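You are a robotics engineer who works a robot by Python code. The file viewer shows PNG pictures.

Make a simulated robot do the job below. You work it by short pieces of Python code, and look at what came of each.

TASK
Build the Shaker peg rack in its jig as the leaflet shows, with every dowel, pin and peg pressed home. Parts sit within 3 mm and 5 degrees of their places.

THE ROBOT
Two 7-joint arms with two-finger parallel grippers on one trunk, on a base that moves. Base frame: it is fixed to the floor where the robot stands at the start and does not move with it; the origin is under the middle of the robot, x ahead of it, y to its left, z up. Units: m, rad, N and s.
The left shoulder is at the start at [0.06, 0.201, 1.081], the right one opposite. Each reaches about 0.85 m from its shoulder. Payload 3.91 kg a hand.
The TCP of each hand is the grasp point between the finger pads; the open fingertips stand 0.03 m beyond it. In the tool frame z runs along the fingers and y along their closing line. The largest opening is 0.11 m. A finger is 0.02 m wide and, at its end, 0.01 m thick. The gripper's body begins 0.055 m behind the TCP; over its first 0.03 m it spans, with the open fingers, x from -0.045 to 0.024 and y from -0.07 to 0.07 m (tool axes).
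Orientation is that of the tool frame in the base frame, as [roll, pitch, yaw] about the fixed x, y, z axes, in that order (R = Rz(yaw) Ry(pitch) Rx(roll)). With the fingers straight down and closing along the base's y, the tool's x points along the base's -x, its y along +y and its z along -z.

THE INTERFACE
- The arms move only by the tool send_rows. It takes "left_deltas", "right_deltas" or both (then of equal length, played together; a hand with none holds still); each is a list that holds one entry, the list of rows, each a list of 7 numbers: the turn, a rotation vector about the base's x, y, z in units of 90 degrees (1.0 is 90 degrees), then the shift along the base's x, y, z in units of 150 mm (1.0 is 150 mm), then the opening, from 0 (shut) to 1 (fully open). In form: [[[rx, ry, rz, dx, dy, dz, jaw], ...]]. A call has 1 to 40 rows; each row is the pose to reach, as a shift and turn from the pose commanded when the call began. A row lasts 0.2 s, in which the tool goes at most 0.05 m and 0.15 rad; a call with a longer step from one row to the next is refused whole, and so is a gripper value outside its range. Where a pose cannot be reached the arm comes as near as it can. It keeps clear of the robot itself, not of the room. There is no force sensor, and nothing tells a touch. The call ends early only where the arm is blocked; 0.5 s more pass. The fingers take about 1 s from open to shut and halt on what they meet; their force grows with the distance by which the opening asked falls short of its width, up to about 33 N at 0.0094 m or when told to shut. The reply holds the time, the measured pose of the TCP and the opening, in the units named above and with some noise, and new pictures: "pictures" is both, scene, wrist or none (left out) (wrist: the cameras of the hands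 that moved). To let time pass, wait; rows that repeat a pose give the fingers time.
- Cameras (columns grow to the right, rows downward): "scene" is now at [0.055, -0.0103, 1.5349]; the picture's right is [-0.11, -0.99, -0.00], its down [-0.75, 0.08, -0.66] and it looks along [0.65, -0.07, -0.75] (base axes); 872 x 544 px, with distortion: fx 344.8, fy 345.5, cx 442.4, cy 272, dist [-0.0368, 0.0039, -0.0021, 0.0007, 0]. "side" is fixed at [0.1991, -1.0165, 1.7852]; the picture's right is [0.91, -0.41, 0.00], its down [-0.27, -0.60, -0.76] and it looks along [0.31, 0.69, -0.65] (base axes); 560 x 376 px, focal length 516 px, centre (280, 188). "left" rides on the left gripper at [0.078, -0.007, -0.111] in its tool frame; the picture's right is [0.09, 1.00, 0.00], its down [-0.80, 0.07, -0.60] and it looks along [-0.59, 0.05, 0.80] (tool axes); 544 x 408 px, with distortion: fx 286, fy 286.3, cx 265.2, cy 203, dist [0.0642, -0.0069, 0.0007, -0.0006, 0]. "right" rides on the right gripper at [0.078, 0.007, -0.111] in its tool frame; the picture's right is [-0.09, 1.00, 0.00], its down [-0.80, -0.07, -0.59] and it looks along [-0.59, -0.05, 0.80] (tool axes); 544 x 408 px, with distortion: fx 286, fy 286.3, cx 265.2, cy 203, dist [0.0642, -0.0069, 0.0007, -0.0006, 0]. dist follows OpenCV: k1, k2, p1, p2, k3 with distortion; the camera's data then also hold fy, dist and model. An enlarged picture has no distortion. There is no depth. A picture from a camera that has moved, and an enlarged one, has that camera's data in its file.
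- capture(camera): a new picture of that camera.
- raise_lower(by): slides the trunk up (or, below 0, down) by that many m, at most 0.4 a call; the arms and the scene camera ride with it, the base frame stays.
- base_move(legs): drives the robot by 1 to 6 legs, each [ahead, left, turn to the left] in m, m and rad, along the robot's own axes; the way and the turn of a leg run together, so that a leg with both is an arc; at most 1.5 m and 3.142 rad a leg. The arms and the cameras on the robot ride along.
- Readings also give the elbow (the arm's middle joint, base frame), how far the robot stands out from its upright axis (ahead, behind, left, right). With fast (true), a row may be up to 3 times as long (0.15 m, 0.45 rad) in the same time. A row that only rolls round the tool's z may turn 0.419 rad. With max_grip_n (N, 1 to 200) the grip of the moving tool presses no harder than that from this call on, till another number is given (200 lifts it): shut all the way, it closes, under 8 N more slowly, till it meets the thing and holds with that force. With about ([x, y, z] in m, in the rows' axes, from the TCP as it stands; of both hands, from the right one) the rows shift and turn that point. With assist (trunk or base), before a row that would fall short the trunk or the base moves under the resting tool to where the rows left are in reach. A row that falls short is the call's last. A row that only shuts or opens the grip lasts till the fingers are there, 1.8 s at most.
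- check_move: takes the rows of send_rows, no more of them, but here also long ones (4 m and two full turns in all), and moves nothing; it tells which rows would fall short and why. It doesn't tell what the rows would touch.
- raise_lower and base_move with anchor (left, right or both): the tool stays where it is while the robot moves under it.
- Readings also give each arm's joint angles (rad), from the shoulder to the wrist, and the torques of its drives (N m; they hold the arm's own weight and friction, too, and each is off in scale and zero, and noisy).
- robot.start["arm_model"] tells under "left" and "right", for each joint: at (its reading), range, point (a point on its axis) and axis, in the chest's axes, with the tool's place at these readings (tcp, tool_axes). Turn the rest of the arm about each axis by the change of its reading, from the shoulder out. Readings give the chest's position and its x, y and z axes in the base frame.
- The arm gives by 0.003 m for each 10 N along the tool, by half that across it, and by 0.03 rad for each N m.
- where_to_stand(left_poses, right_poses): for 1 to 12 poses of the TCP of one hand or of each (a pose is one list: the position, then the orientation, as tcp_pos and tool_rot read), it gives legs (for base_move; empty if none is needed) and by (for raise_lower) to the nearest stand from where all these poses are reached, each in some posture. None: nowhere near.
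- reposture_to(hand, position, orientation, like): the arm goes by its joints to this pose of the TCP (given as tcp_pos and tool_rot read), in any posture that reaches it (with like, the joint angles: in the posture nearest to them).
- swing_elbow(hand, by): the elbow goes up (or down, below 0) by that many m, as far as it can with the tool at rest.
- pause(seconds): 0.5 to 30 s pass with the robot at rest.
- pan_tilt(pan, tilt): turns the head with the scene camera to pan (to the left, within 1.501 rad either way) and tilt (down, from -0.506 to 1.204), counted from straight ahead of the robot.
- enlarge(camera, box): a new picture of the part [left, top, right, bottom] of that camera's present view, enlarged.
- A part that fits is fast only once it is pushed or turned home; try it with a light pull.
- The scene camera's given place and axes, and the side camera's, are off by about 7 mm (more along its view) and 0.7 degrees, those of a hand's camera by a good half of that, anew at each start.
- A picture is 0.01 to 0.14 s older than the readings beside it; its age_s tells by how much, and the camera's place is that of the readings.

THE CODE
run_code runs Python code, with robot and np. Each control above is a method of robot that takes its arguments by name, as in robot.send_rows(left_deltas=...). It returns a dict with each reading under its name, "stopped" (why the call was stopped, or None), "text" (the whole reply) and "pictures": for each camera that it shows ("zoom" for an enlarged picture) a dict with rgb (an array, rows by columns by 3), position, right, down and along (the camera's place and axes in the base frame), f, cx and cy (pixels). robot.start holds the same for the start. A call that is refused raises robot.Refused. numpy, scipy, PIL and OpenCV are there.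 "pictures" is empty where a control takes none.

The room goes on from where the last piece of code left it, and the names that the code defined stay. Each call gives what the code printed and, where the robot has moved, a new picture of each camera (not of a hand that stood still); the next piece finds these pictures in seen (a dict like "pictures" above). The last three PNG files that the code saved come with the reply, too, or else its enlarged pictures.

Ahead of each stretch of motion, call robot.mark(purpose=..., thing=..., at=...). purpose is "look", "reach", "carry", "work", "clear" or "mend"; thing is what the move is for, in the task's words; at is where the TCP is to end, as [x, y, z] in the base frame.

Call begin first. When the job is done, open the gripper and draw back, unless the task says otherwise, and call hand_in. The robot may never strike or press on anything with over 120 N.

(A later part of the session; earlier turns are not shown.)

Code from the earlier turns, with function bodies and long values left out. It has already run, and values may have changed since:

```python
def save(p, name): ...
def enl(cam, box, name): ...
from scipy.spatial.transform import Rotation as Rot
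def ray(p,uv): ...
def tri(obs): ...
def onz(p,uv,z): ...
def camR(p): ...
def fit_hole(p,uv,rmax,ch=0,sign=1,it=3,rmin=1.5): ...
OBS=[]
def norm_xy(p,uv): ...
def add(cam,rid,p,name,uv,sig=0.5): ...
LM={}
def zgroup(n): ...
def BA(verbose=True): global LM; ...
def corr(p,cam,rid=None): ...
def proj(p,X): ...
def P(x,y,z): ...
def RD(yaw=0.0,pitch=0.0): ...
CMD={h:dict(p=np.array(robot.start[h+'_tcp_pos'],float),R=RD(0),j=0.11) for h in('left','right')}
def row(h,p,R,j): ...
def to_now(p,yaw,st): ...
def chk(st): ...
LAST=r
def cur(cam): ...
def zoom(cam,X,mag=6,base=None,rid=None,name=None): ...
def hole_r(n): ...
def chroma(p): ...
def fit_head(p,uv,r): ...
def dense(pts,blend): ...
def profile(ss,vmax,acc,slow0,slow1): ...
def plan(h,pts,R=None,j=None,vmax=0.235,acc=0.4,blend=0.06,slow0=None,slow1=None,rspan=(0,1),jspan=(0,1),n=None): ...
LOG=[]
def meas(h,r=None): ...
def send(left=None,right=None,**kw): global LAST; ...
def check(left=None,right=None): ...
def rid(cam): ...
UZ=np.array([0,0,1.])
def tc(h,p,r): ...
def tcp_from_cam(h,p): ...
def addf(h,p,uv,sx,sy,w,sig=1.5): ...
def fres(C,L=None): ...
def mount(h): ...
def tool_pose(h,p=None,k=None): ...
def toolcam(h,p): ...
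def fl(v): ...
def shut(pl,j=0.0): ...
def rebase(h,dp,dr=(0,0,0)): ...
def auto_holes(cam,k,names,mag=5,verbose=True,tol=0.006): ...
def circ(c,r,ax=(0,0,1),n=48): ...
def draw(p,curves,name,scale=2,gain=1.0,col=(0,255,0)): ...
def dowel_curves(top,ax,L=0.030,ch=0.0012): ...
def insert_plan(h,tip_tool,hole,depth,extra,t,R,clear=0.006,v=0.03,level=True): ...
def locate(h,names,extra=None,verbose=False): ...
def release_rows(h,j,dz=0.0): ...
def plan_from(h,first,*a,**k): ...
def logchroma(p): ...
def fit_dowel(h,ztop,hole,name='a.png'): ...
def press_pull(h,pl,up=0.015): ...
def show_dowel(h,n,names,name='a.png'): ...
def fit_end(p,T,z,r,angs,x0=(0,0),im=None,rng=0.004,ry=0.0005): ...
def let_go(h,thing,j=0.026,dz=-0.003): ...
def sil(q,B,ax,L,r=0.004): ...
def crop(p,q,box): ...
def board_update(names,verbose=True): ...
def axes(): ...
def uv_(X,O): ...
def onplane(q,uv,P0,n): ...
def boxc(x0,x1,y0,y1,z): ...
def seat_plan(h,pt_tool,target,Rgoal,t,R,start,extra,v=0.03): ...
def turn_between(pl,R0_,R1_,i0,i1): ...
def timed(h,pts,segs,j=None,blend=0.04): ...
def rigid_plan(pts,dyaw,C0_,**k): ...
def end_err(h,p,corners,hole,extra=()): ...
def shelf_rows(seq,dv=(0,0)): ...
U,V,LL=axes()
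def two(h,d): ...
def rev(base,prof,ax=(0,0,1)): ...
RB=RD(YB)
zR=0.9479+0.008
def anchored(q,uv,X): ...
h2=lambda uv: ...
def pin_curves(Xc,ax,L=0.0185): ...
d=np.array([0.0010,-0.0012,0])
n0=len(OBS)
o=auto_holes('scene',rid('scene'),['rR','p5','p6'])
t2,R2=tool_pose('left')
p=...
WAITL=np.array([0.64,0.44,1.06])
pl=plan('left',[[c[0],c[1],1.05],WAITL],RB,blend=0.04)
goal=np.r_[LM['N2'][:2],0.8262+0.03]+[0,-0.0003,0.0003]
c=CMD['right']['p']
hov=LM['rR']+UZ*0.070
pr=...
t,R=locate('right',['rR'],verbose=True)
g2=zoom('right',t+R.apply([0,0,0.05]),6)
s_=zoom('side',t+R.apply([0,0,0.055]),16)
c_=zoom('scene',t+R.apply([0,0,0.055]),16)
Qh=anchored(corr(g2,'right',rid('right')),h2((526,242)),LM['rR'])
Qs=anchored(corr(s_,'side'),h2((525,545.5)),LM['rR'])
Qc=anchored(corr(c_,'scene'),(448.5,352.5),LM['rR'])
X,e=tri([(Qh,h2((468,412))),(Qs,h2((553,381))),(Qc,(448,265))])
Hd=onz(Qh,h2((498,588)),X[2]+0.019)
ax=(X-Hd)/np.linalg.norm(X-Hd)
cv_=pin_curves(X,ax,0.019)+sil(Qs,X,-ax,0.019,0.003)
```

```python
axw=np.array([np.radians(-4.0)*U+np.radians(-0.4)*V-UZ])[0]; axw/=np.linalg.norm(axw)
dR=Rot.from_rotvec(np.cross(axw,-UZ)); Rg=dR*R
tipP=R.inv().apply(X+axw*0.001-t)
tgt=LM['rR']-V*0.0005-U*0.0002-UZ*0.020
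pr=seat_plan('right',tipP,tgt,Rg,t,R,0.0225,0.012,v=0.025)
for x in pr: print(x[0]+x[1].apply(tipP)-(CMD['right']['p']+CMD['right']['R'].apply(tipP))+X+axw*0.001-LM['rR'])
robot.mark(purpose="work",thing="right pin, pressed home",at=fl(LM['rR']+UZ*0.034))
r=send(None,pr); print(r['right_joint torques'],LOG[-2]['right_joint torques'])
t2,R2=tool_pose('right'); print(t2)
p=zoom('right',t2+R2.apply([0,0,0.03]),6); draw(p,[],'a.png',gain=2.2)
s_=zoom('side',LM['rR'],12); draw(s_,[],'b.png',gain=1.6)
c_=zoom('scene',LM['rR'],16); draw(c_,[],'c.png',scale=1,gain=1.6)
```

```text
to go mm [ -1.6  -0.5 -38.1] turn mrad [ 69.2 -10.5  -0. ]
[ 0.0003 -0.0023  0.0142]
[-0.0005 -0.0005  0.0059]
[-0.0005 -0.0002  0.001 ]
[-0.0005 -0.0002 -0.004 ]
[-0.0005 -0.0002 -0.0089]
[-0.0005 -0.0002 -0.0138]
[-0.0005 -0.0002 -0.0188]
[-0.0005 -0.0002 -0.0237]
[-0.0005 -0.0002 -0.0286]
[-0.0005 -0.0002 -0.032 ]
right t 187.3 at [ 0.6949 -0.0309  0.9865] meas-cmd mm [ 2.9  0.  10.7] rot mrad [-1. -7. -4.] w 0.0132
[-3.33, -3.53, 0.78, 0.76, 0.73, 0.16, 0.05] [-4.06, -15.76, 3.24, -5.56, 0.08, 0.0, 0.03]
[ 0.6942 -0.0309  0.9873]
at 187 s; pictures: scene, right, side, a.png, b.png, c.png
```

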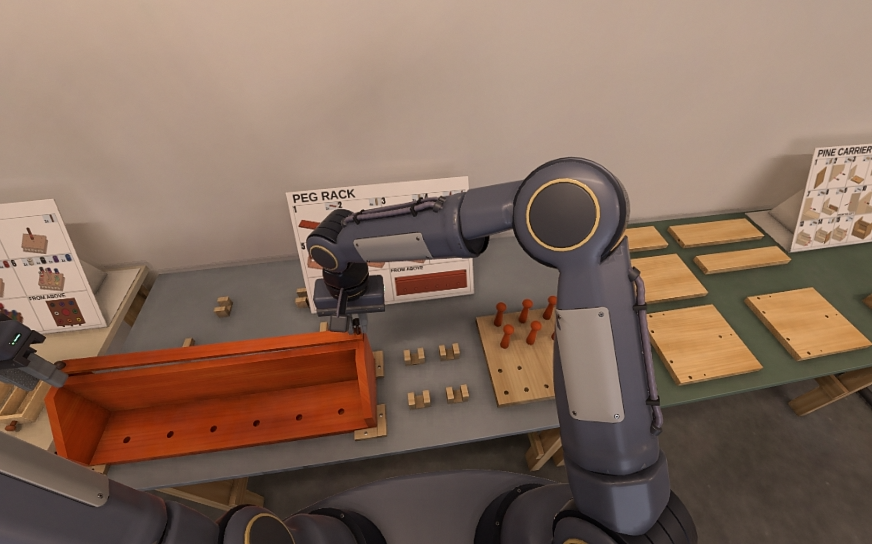

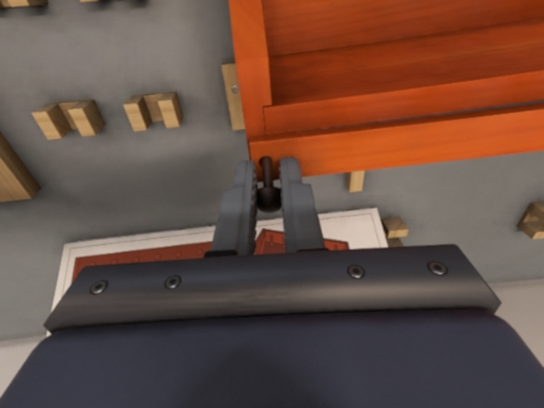

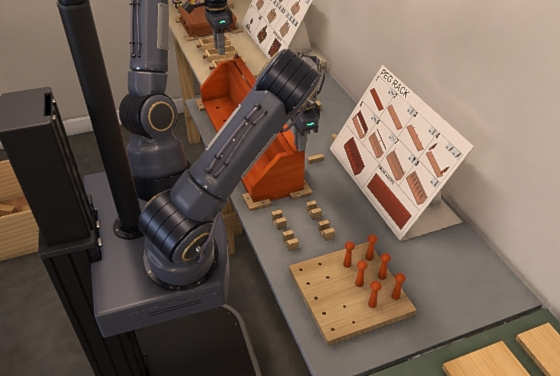

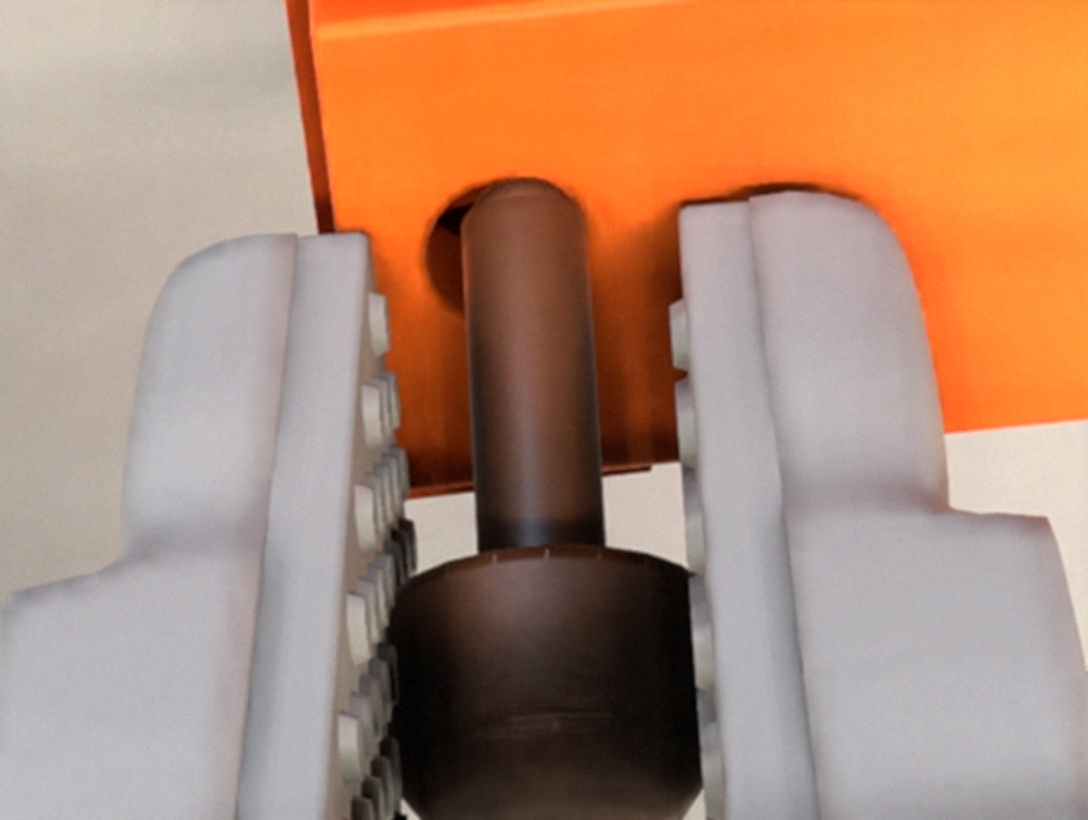

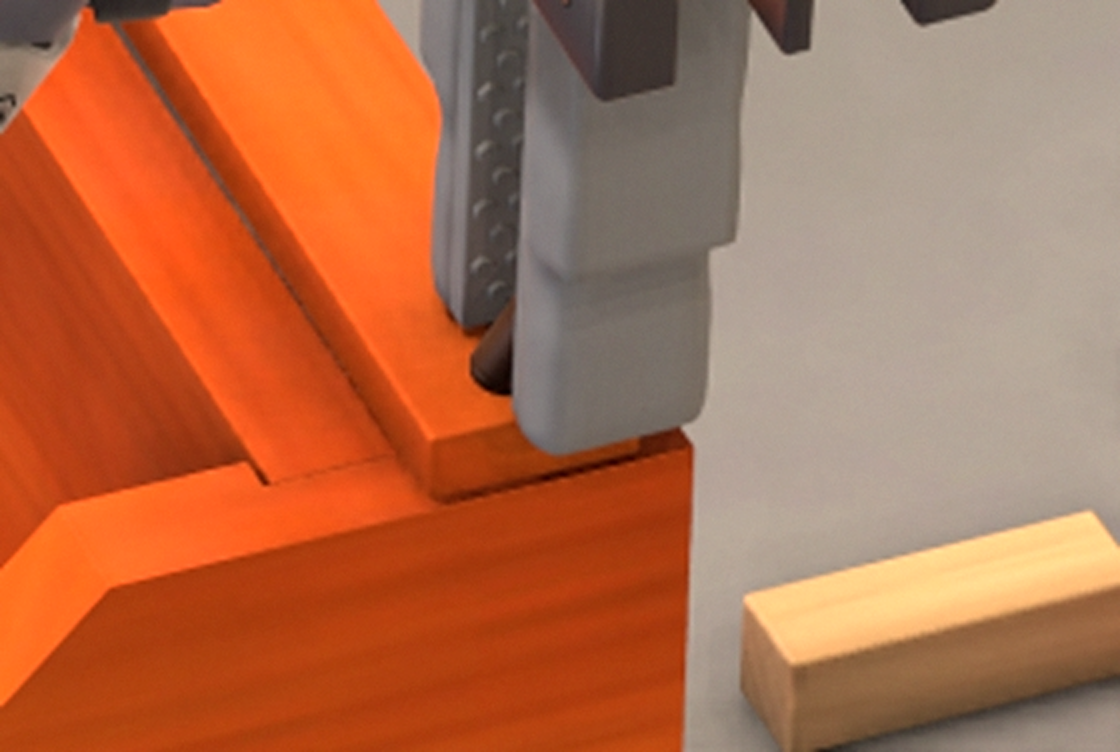

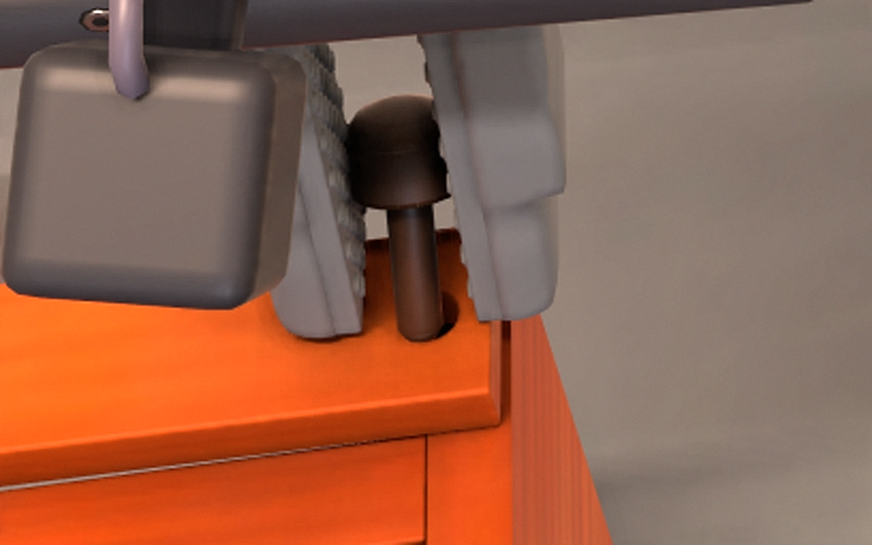

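```python
Qc=corr(c_,'scene'); Qs=corr(s_,'side'); Qh=corr(p,'right',rid('right')); tR=LM['tR']; zs=tR[2]
print('scene rail corner',uv_(onz(Qc,(490,395),zR),tR),'bottom',uv_(onz(Qc,(500,424),zs),tR),'groove',uv_(onz(Qc,(426,440),zs),tR), 'side edge',uv_(onz(Qc,(513,430),zs),tR))
print('side rail corner top',uv_(onz(Qs,h2((432,438)),zR),tR),'side back corner',uv_(onz(Qs,h2((692,446)),zs),tR),'groove',uv_(onz(Qs,h2((265,486)),zs),tR),'rail back bottom',uv_(onz(Qs,h2((638,454)),zs),tR))
print('hand rail corner',uv_(onz(Qh,h2((314,33)),zR),tR),'side back inner corner',uv_(onz(Qh,h2((651,469)),zs),tR),'rail back edge',uv_(onz(Qh,h2((700,459)),zR),tR))
print(LAST['text'])
c2=zoom('scene',(LM['rR']+LM['rL'])/2-UZ*0.03,2.3,name='a.png'); l2=zoom('left',LM['rL'],5,name='b.png')
```

```text
scene rail corner [ -6.145  -18.0677   7.8283] bottom [ -6.1058 -17.768    0.    ] groove [  3.4627 -18.6974   0.    ] side edge [ -7.7865 -18.9302   0.    ]
side rail corner top [ -5.316  -17.057    7.8283] side back corner [-7.7769 13.7749  0.    ] groove [  2.7431 -33.8767   0.    ] rail back bottom [-6.9455  7.5129  0.    ]
hand rail corner [ -6.3063 -18.1729   7.8283] side back inner corner [ 7.9865 12.6239  0.    ] rail back edge [10.01    7.2622  7.8283]
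t: 187.3
left_tcp_pos: [0.6406, 0.4407, 1.0601]
left_tool_rot: [-3.139, -0.001, 3.09]
left_gripper_width: 0.0337
left_joint angles: [0.49, 0.253, -0.426, 1.424, -0.119, 1.215, -0.817]
left_joint torques: [-2.74, -12.4, 0.8, -6.39, 0.0, 0.17, -0.05]
left_elbow: [0.4298, 0.2394, 1.3738]
right_tcp_pos: [0.6949, -0.0309, 0.9865]
right_tool_rot: [3.073, 0.014, 3.087]
right_gripper_width: 0.0132
right_joint angles: [-0.478, 0.899, 0.375, 1.477, -0.579, 1.077, 1.049]
right_joint torques: [-3.33, -3.53, 0.78, 0.76, 0.73, 0.16, 0.05]
right_elbow: [0.5387, -0.2863, 1.3202]
right joints allow a turn about the tool's z of: [2.967, -4.363]
trunk travel left (down, up): [-0.525, 0.065]
robot x, y, heading: [0.2625, -0.0999, -0.095]
stands out: [0.475, 0.287, 0.631, 0.294]
chest position: [0.2618, -0.0983, 1.0814]
chest axes: [[0.9952, -0.098, -0.001], [0.098, 0.9952, -0.001], [0.0011, 0.0009, 1.0]]
head pan, tilt: [-0.112, 0.852]
at 187 s; pictures: a.png, b.png
```

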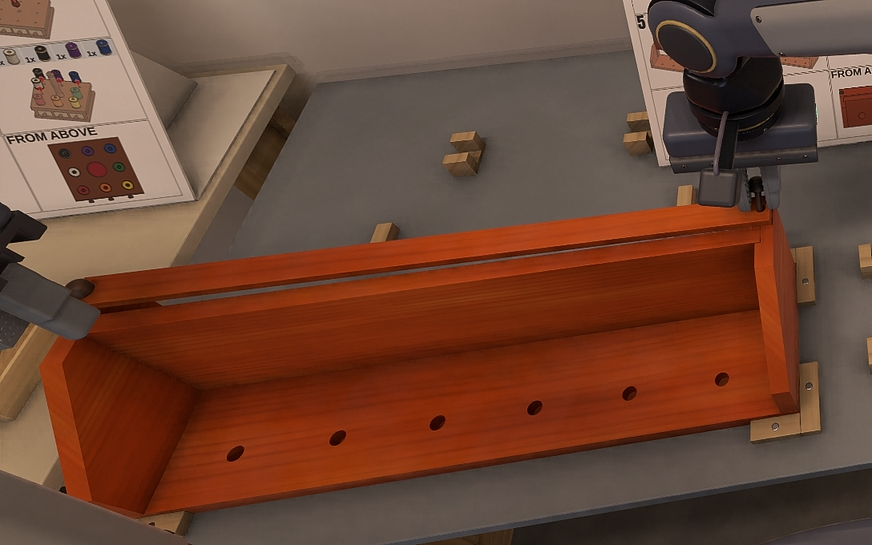

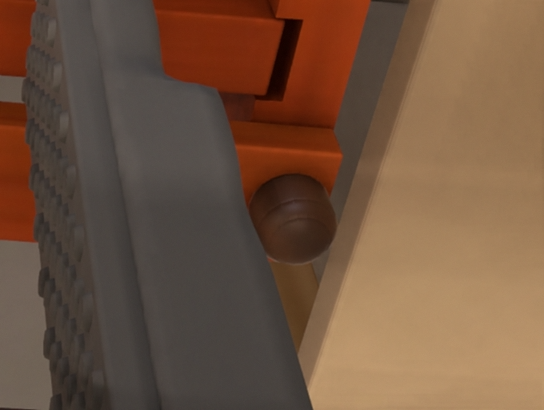

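```python
c=CMD['right']; p0=np.r_[c['p'][:2],0.9825]; d=V*0.0056-U*0.0012
rows=[(np.r_[c['p'][:2],0.9795],c['R'],0.0),(p0,c['R'],0.0)]+[(p0+d*a,c['R'],0.0) for a in(0.25,0.6,0.9,1.0)]
robot.mark(purpose="mend",thing="rail, drawn back over the pin hole",at=fl(p0+d+UZ*0.004))
r=send(None,rows)
t2,R2=tool_pose('right'); print(t2)
p=zoom('right',t2+R2.apply([0,0,0.03]),6); draw(p,[],'a.png',gain=2.2)
s_=zoom('side',LM['rR'],12); draw(s_,[],'b.png',gain=1.6)
c_=zoom('scene',LM['rR'],16); draw(c_,[],'c.png',scale=1,gain=1.6)
```

```text
right t 188.6 at [ 0.6964 -0.0303  0.9884] meas-cmd mm [-1.1  2.1  5.9] rot mrad [-1.  2. -1.] w 0.0132
[ 0.6949 -0.0316  0.9886]
at 189 s; pictures: scene, side, a.png, b.png, c.png
```

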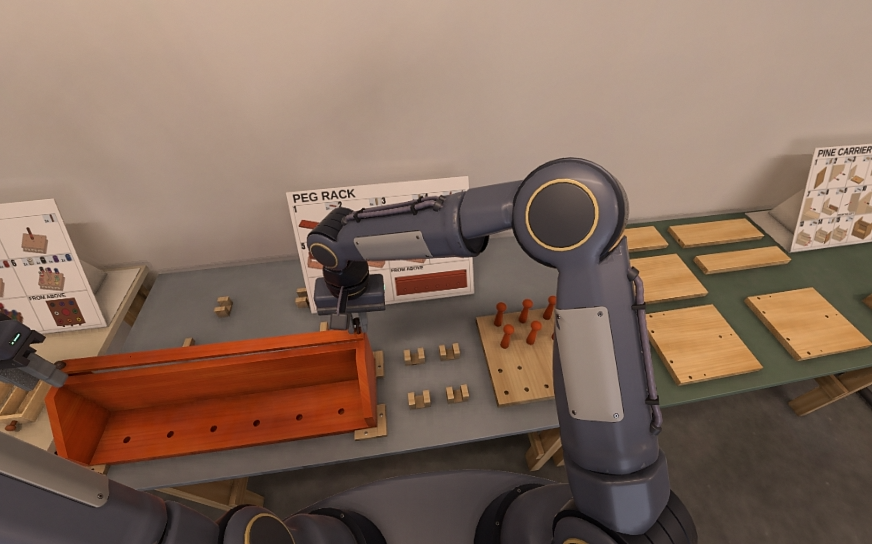

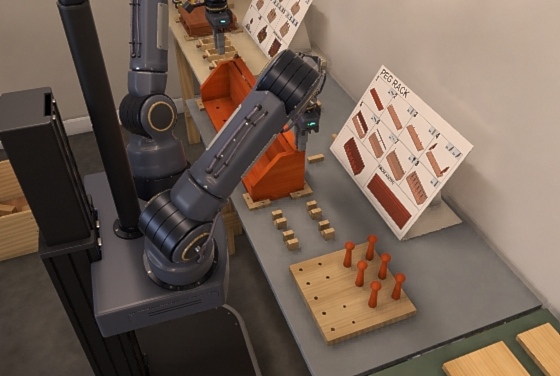

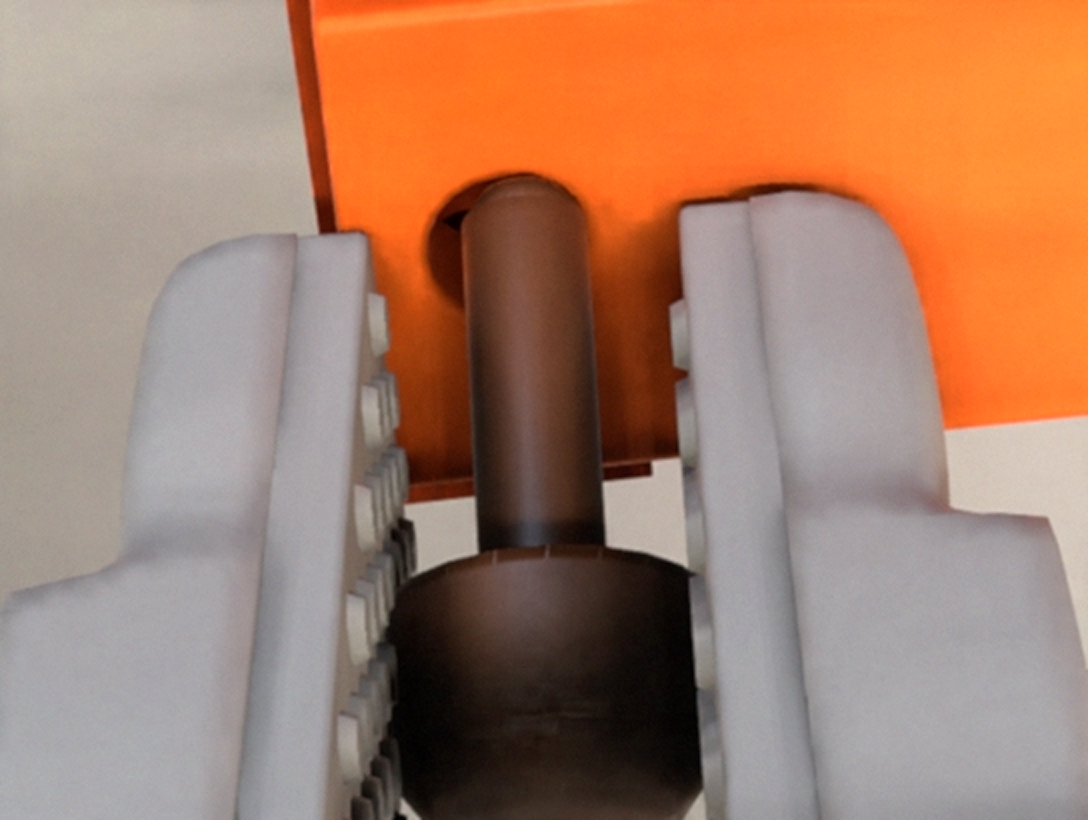

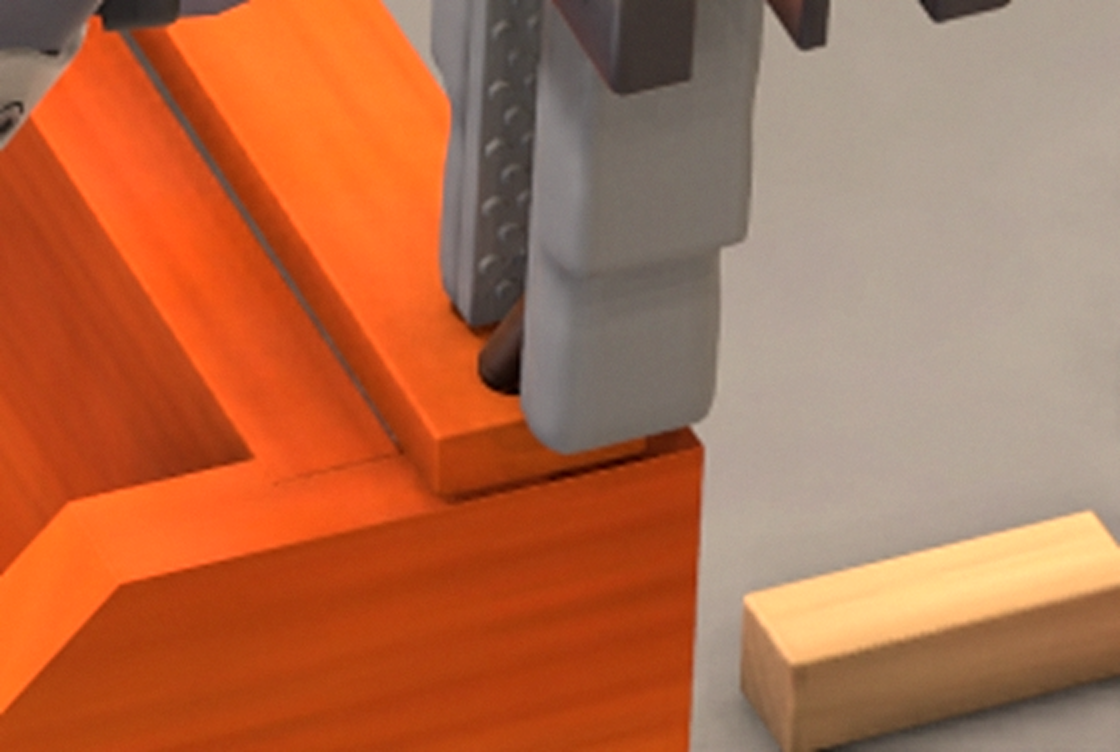

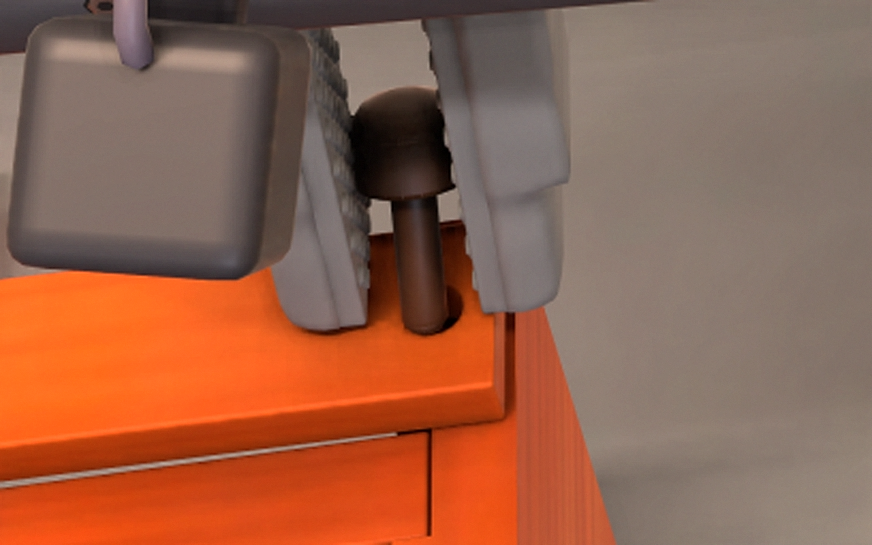

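```python
hc=h2((498,243)); 
Qh=corr(p,'right',rid('right')); Xh=onz(Qh,h2((314,27)),zR)
Qs=anchored(corr(s_,'side'),h2((439,437)),Xh); Qc=anchored(corr(c_,'scene'),(494,386),Xh)
X,e=tri([(Qh,h2((523,205))),(Qs,h2((497,372))),(Qc,(425,321))]); print(e,'tip tool',R2.inv().apply(X-t2),X)
for ang in(25,30,35,40,45,50):
    axt=np.array([np.sin(np.radians(ang)),0,np.cos(np.radians(ang))]); aw=R2.apply(axt); Hd=X-aw*0.019
    print(ang,'hand near edge',proj(Qh,circ(Hd,0.0073,aw))[:,1].min()*2,'scene',proj(Qc,circ(Hd,0.0073,aw))[:,1].max(),'side',proj(Qs,X-aw*0.008)*2)
```

```text
[0.0003, 0.0001, 0.0004] tip tool [ 0.0092 -0.0001  0.0326] [ 0.686  -0.0289  0.956 ]
25 hand near edge 460.63355312496725 scene 230.642869671648 side [527.3646 314.8964]
30 hand near edge 492.1095065651464 scene 219.9378378044812 side [532.3402 315.8956]
35 hand near edge 520.6900967858619 scene 210.10234821849383 side [537.0405 317.3128]
40 hand near edge 546.17330665499 scene 201.26630849418575 side [541.4298 319.1365]
45 hand near edge 568.0231047218409 scene 193.5448018308149 side [545.4748 321.3526]
50 hand near edge 585.650402831981 scene 187.24602468124056 side [549.1448 323.9435]
at 189 s; pictures: none, as the robot has not moved
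```

```python
PIN_T=R2.inv().apply(X-t2)
c=CMD['right']; OFFR=np.array([0.0013,-0.0003,0.0008])
g=tR+U*(-0.0125)+V*(-0.033); g[2]=0.9812; g=g-OFFR
first=[(c['p']-V*0.003+UZ*0.005,c['R'],0.0),(c['p']-V*0.005+UZ*0.012,c['R'],0.0)]
pr=plan_from('right',first,[np.r_[first[-1][0][:2],1.002],np.r_[g[:2],1.002],g],RB,vmax=0.07,acc=0.3,blend=0.007,rspan=(0.1,0.7))
for x in pr: print(uv_(x[0]+OFFR,tR).round(1))
robot.mark(purpose="mend",thing="rail, finger set in front of it",at=fl(g))
r=send(None,pr)
t2,R2=tool_pose('right'); print(uv_(t2,tR))
p=zoom('right',t2+R2.apply([0,0,0.03]),5); draw(p,[],'a.png',gain=2.2)
s_=zoom('side',tR,12); draw(s_,[],'b.png',gain=1.6)
c_=zoom('scene',tR,16); draw(c_,[],'c.png',scale=1,gain=1.6)
```

```text
[-1.3  3.3 40.2]
[-1.3  1.3 47.2]
[-1.6  0.3 52. ]
[ -5.2 -10.5  54.7]
[ -9.1 -22.6  54.7]
[-12.4 -32.7  50.3]
[-12.5 -33.   38.1]
[-12.5 -33.   33.1]
right t 190.7 at [ 0.6575 -0.0404  0.9796] meas-cmd mm [-0.2  1.2 -0.8] rot mrad [-4.  3. -1.] w 0.0132
[-10.6654 -36.6235  32.7836]
at 191 s; pictures: scene, right, side, a.png, b.png, c.png
```

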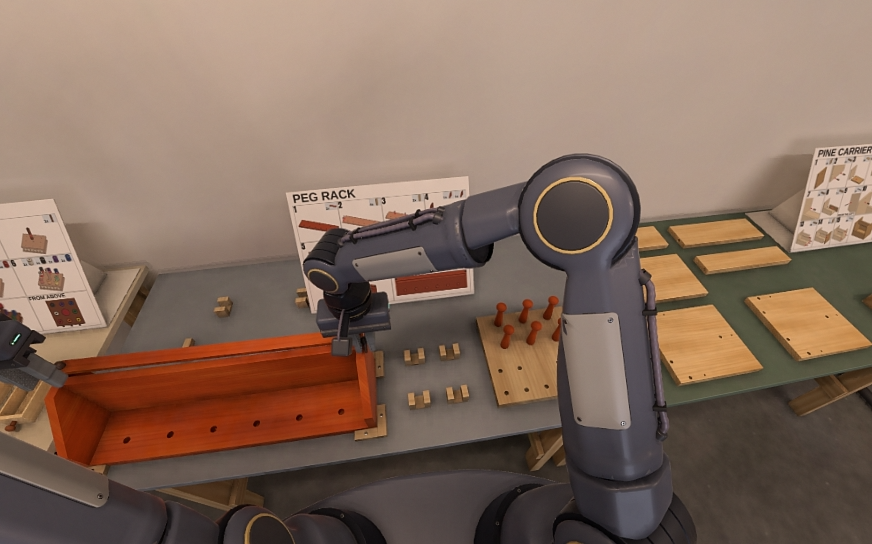

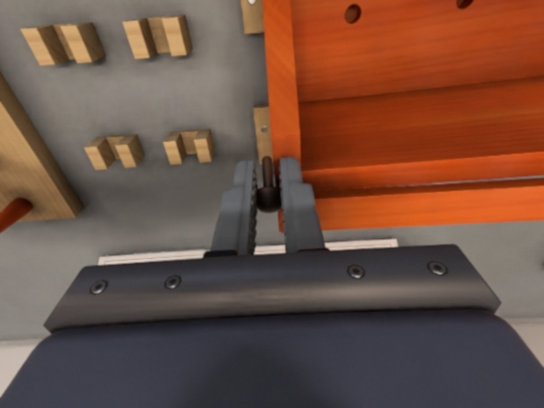

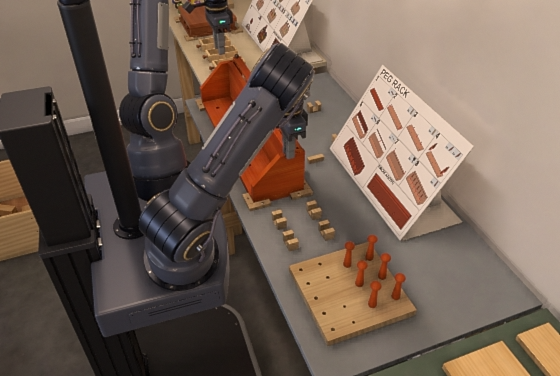

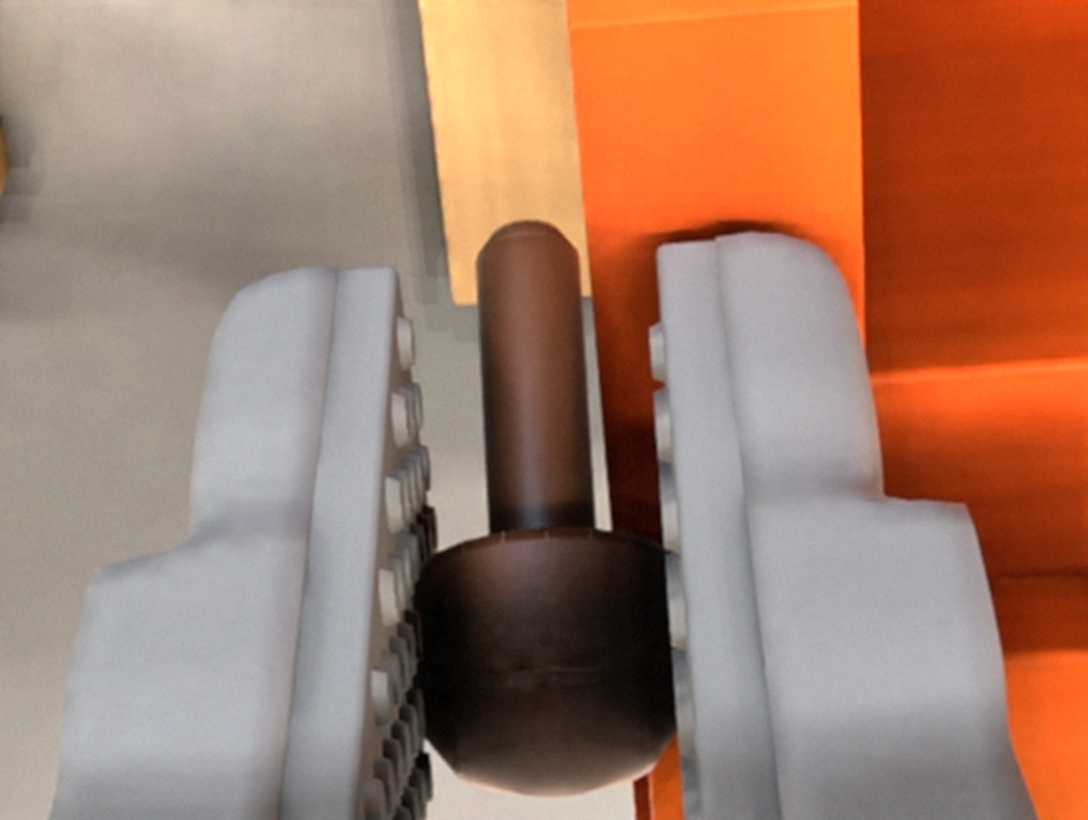

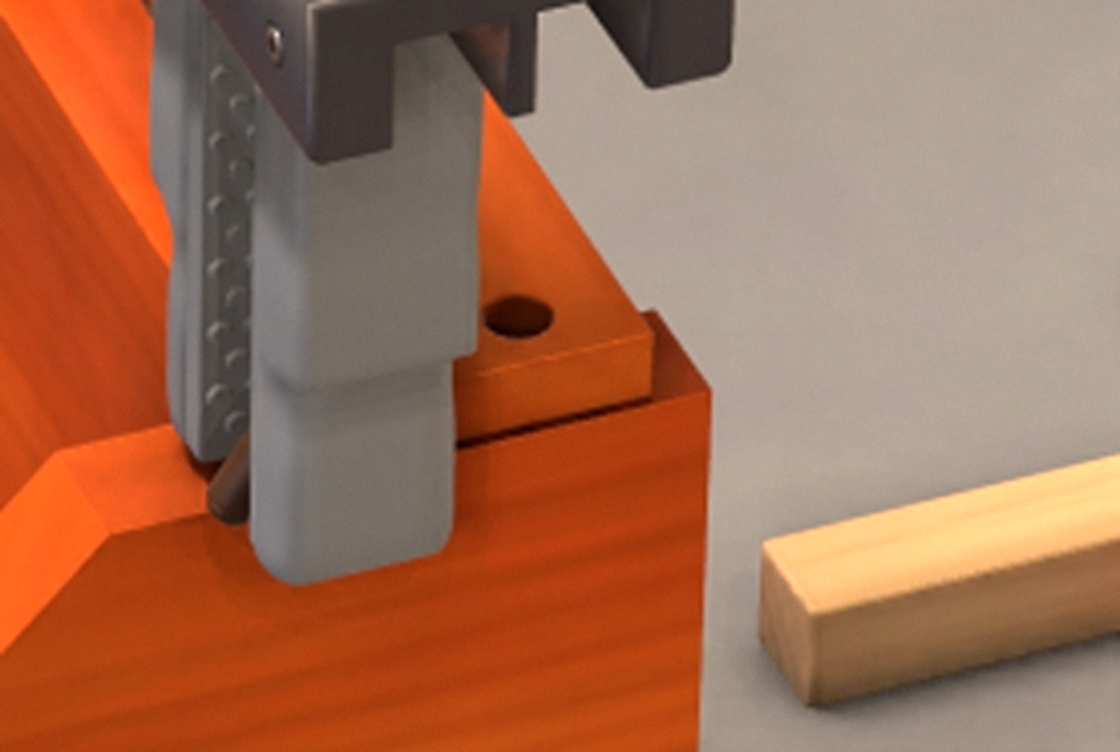

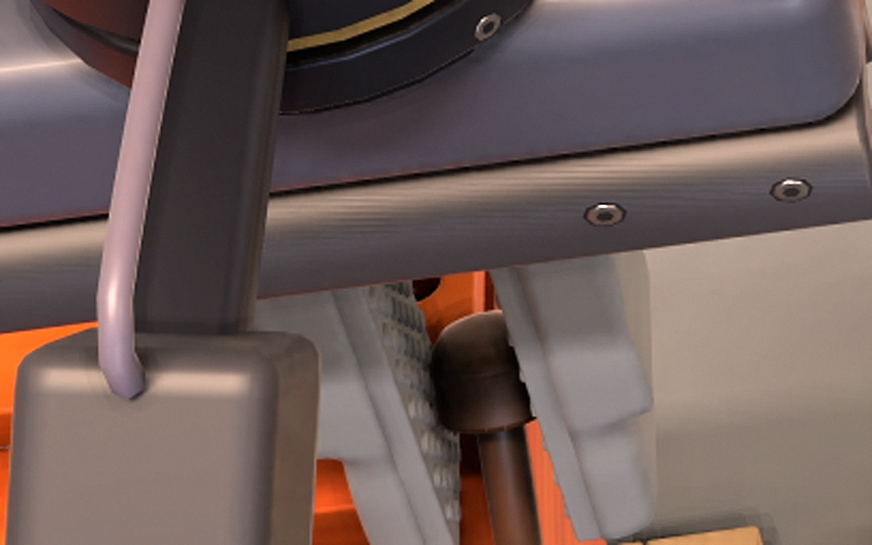

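```python
Qh=corr(p,'right',rid('right')); Qs=corr(s_,'side')
k_=onz(Qh,h2((569,29)),zs); off=(tR-U*0.0078-V*0.0573)-k_; tt=t2+off; print('tcp',uv_(tt,tR),'reading',uv_(meas('right')[0],tR))
def rail_gap(s_,rb,sc):
    Qs=corr(s_,'side'); a=onz(Qs,h2(sc),zs); b=onz(Qs,h2(rb),zs); print('side corner',uv_(a,tR).round(1),'rail corner rel',uv_(b,a).round(2)); return uv_(b,a)
rail_gap(s_,(652,398),(711,390))
dv=(-22.9-uv_(tt,tR)[1])/1000; print(dv)
c=CMD['right']; rows=[(c['p']+V*dv*a-U*0.001*min(1,2*a),c['R'],0.0) for a in(0.25,0.5,0.7,0.86,0.96,1.0)]
robot.mark(purpose="mend",thing="rail, pushed back over the pin hole",at=fl(rows[-1][0]))
r=send(None,rows)
s_=zoom('side',tR,12); draw(s_,[],'b.png',gain=1.6)
```

```text
tcp [-11.0365 -34.8454  32.7836] reading [-11.089  -34.5864  31.5283]
side corner [-8.3 13.9  0. ] rail corner rel [ 1.   -6.57  0.  ]
0.011945411100056433
right t 192.1 at [ 0.6712 -0.043   0.9799] meas-cmd mm [ 1.6  0.2 -0.5] rot mrad [-4.  3. -2.] w 0.0132
at 192 s; pictures: scene, right, side, b.png
```

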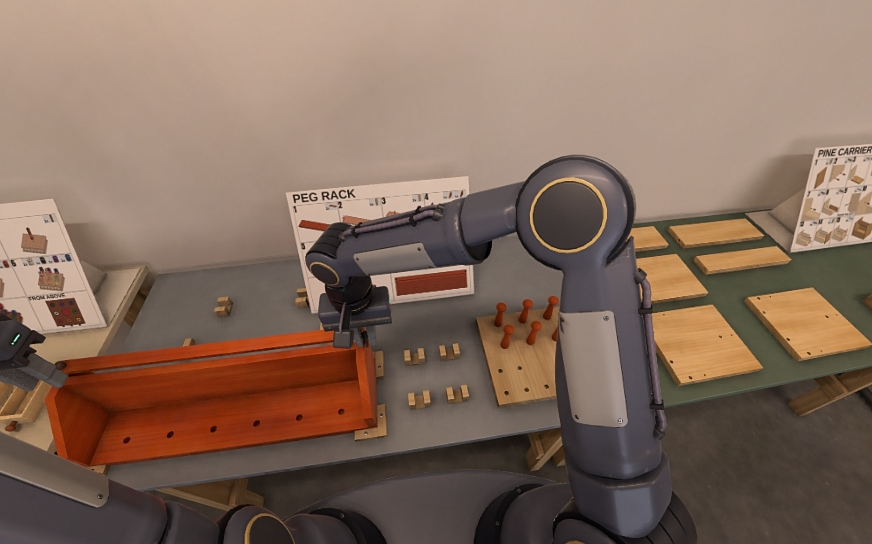

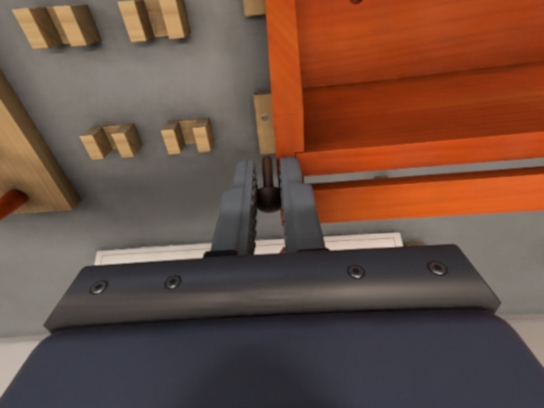

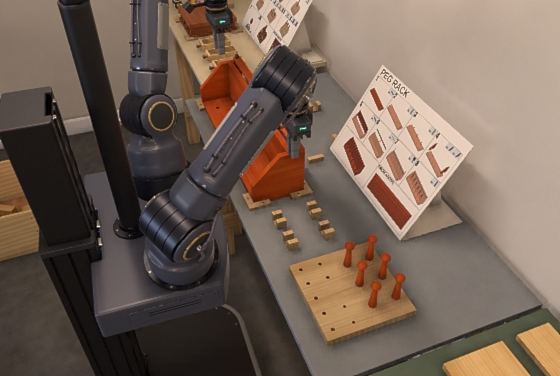

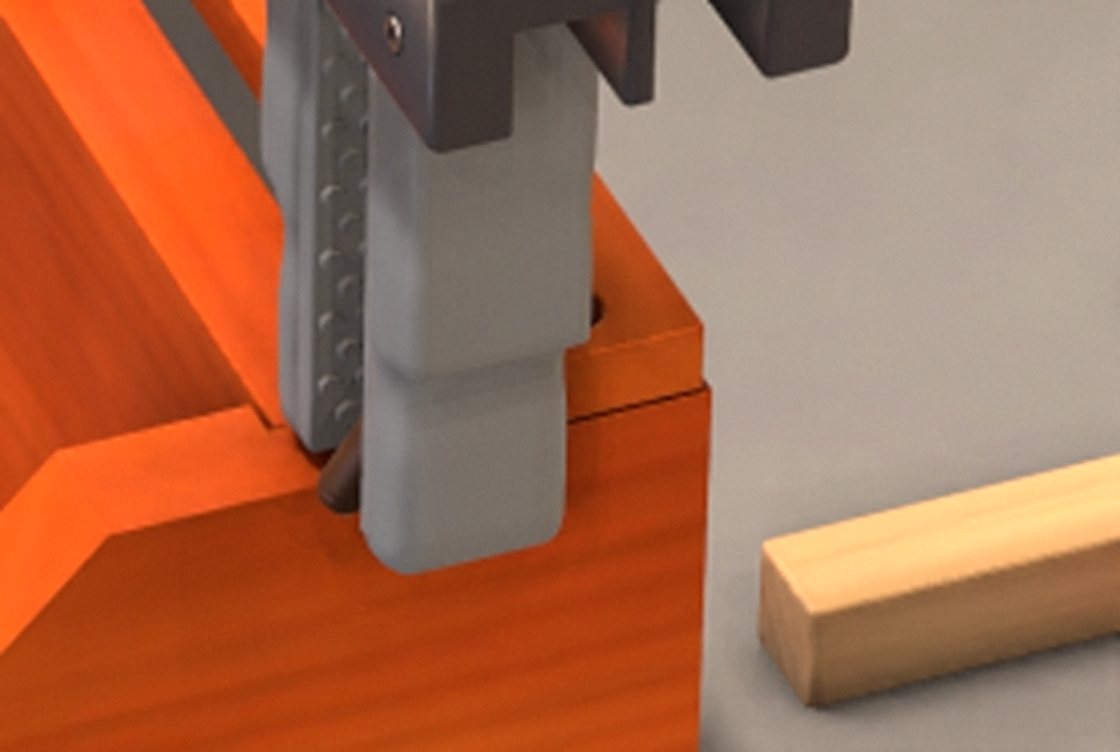

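```python
rail_gap(s_,(703,387),(711,389))
c=CMD['right']; PA=np.radians(40.5); AXT=np.array([np.sin(PA),0,np.cos(PA)]); TIP=PIN_T+AXT*0.001
Rg=Rot.from_rotvec(-U*PA)*RB
tip0=c['p']+c['R'].apply(TIP); tip1=tR+UZ*0.015+U*0.0003-np.array([0.0012,0.0002,-0.0003])
old=CMD['right']; CMD['right']=dict(p=tip0,R=c['R'],j=0.0)
base=timed('right',[np.r_[(tip0-V*0.002)[:2],0.973],np.r_[tip1[:2],0.973],tip1],[(0.018,3),(-0.008,10),(0,12)],blend=0.008); CMD['right']=old
base=turn_between(base,c['R'],Rg,2,10)
pr=[(x[0]-x[1].apply(TIP),x[1],0.0) for x in base]
for x,y in zip(base,pr): print(uv_(x[0],tR).round(1), uv_(y[0]+y[1].apply([-0.01,0,0.03]),tR).round(1))
print(check(None,pr))
robot.mark(purpose="mend",thing="right pin, stood upright over its hole",at=fl(pr[-1][0]))
r=send(None,pr)
t2,R2=tool_pose('right'); print(uv_(t2+R2.apply(TIP),tR), uv_(meas('right')[0]+meas('right')[1].apply(TIP),tR))
p=zoom('right',t2+R2.apply(TIP),6); draw(p,[],'a.png',gain=2.0)
s_=zoom('side',tR+UZ*0.015,16); draw(s_,[],'b.png',gain=1.6)
c_=zoom('scene',tR+UZ*0.015,16); draw(c_,[],'c.png',scale=1,gain=1.6)
```

```text
side corner [-8.1 14.  -0. ] rail corner rel [ 0.65 -0.67  0.  ]
max turn/row 0.10507353807614515
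[-13.3 -32.5   2.3] [-13.3 -12.6   5.7]
[-13.3 -33.    9.7] [-13.3 -13.2  13. ]
[-13.3 -33.6  16.9] [-13.3 -13.9  21.2]
[-12.7 -32.5  22.5] [-12.7 -13.4  28.7]
[-10.7 -27.7  24.9] [-10.6  -9.3  33.1]
[ -8.5 -22.2  24.9] [-8.4 -4.8 35. ]
[ -6.3 -16.9  24.9] [-6.2 -0.6 36.7]
[ -4.2 -11.7  24.9] [-4.2  3.2 38.4]
[-2.3 -6.9 24.8] [-2.2  6.7 39.6]
[-0.7 -3.  22.8] [-0.6  9.9 38.3]
[ 0.  -1.2 18.2] [ 0.1 11.6 33.6]
[ 0.  -1.2 15.3] [ 0.1 11.7 30.8]
every row is in reach
right t 195.0 at [ 0.6782 -0.0292  0.9955] meas-cmd mm [1.  1.  0.3] rot mrad [ 4.  1. -1.] w 0.0132
[ 0.3844 -2.1152 15.6461] [ 1.1585 -0.3036 15.6352]
at 195 s; pictures: scene, right, side, a.png, b.png, c.png
```

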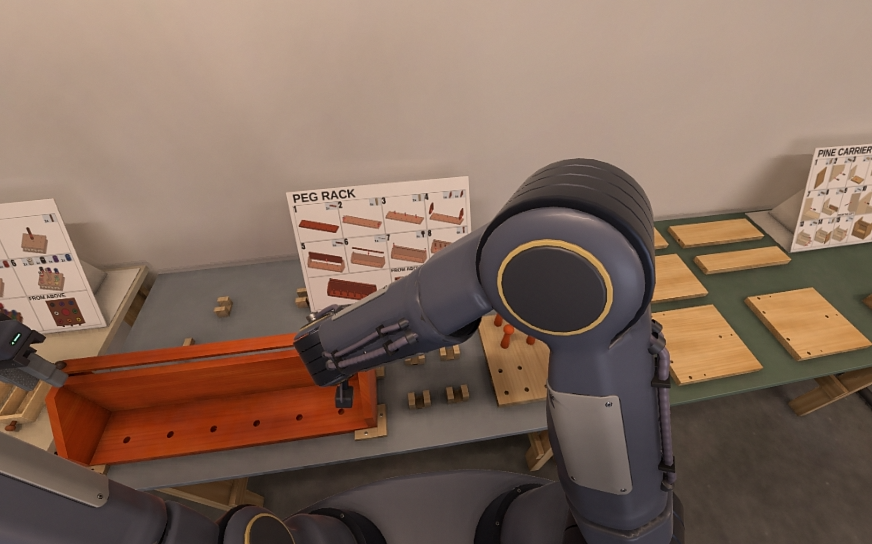

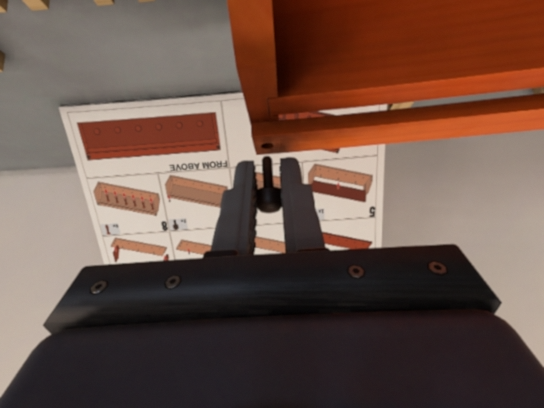

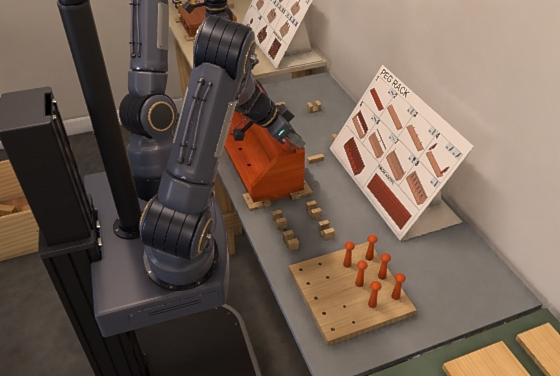

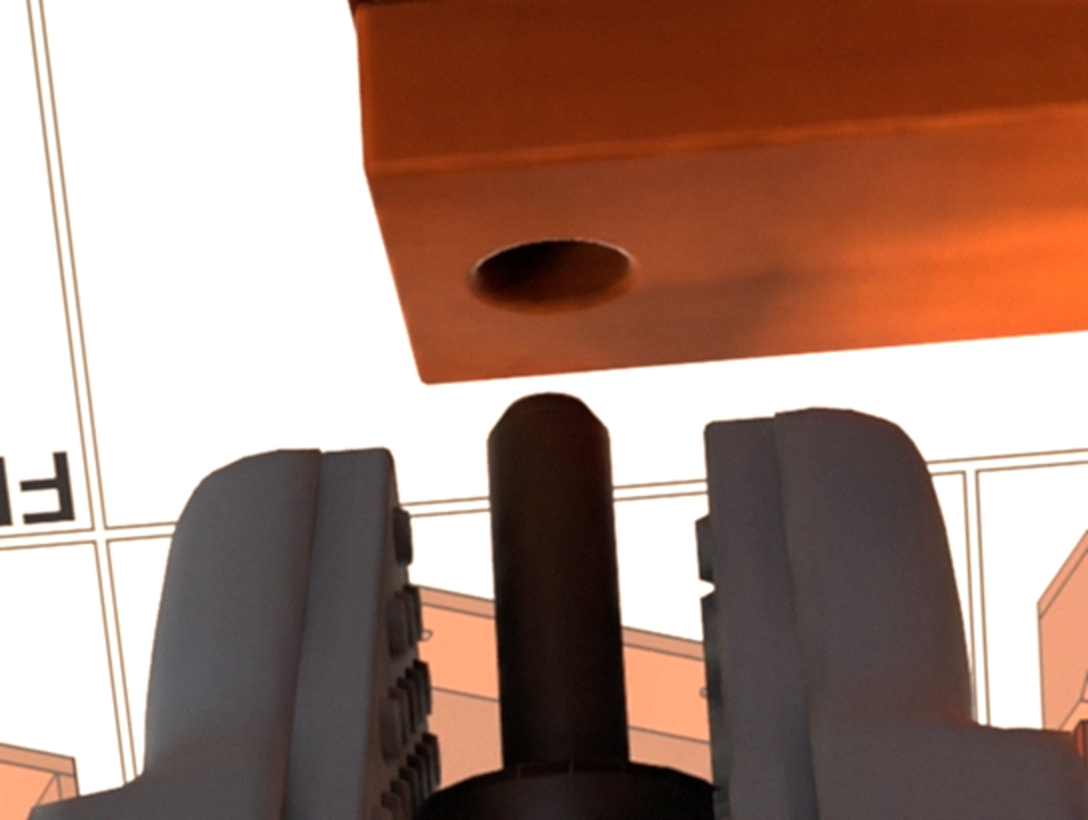

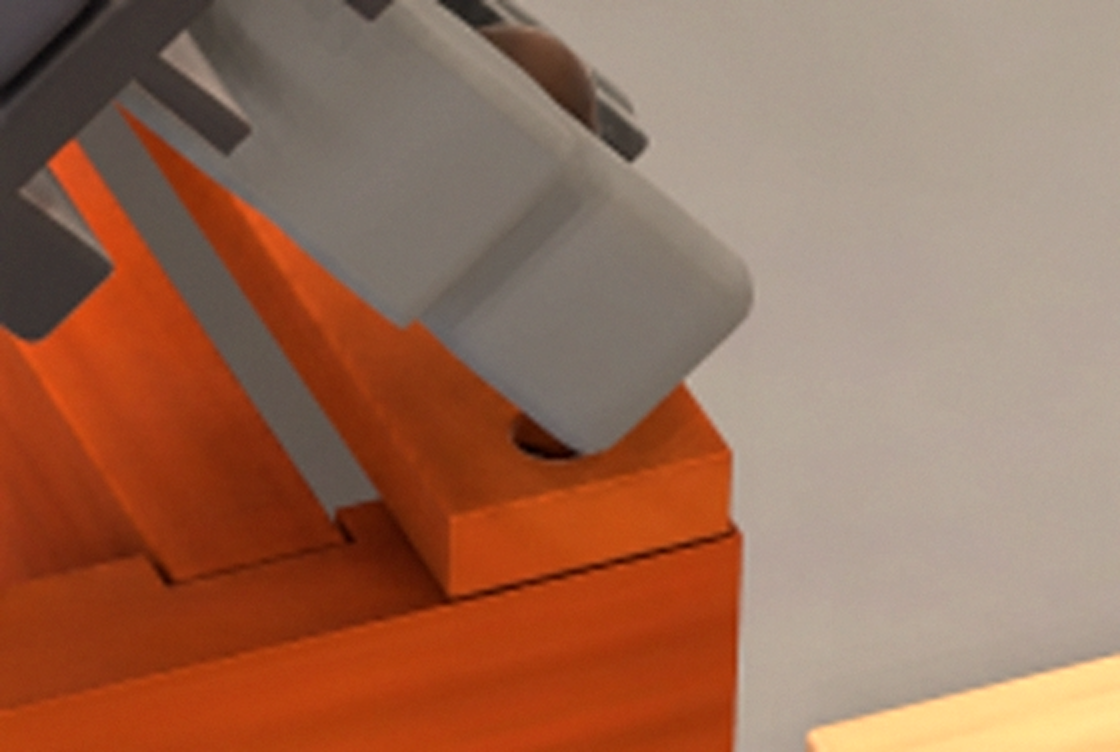

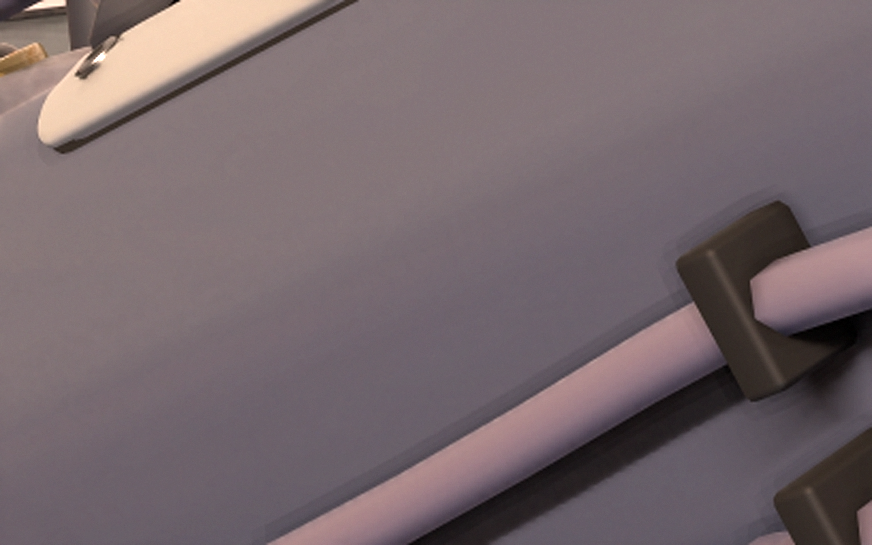

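```python
import inspect
H=np.array([tR[0],tR[1],zR])
p=zoom('right',H+UZ*0.01,6); s_=zoom('side',H+UZ*0.012,6)
t2,R2=tool_pose('right')
print(t2,R2.as_euler('xyz'),meas('right'))
tip=t2+R2.apply(TIP); ax=R2.apply(AXT); print('tip',uv_(tip,H),'ax',ax)
def finger_curves(t,R,w):
    out=[]
    for s in(1,-1):
        y0=s*w/2; y1=s*(w/2+0.01)
        for y in (y0,y1):
            out.append(t+R.apply(np.array([[-0.01,y,0.0],[-0.01,y,0.03],[0.01,y,0.03],[0.01,y,0.0]])))
        for x in(-0.01,0.01): out.append(t+R.apply(np.array([[x,y0,0.03],[x,y1,0.03]])))
    return out
q=corr(p,'right'); qs=corr(s_,'side')
cv_=pin_curves(tip-ax*0.001,ax)+[circ(H,0.0035)]
draw(p,[(q,c) for c in cv_+finger_curves(t2,R2,0.0145)],'a.png',2,1.3)
draw(s_,[(qs,c) for c in cv_+finger_curves(t2,R2,0.0145)],'b.png',2,1.3)
draw(s_,[],'c.png',2,1.3)
```

```text
[ 0.6763 -0.0299  0.9955] [3.1366 0.7067 3.0843] (array([ 0.6782, -0.0292,  0.9955]), Rotation.from_matrix(array([[-0.7598,  0.0516,  0.6481],
                            [ 0.0415,  0.9987, -0.0308],
                            [-0.6488,  0.0035, -0.761 ]])))
tip [ 0.3844 -2.1152  7.8179] ax [ 0.      0.0038 -1.    ]
at 195 s; pictures: a.png, b.png, c.png
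```

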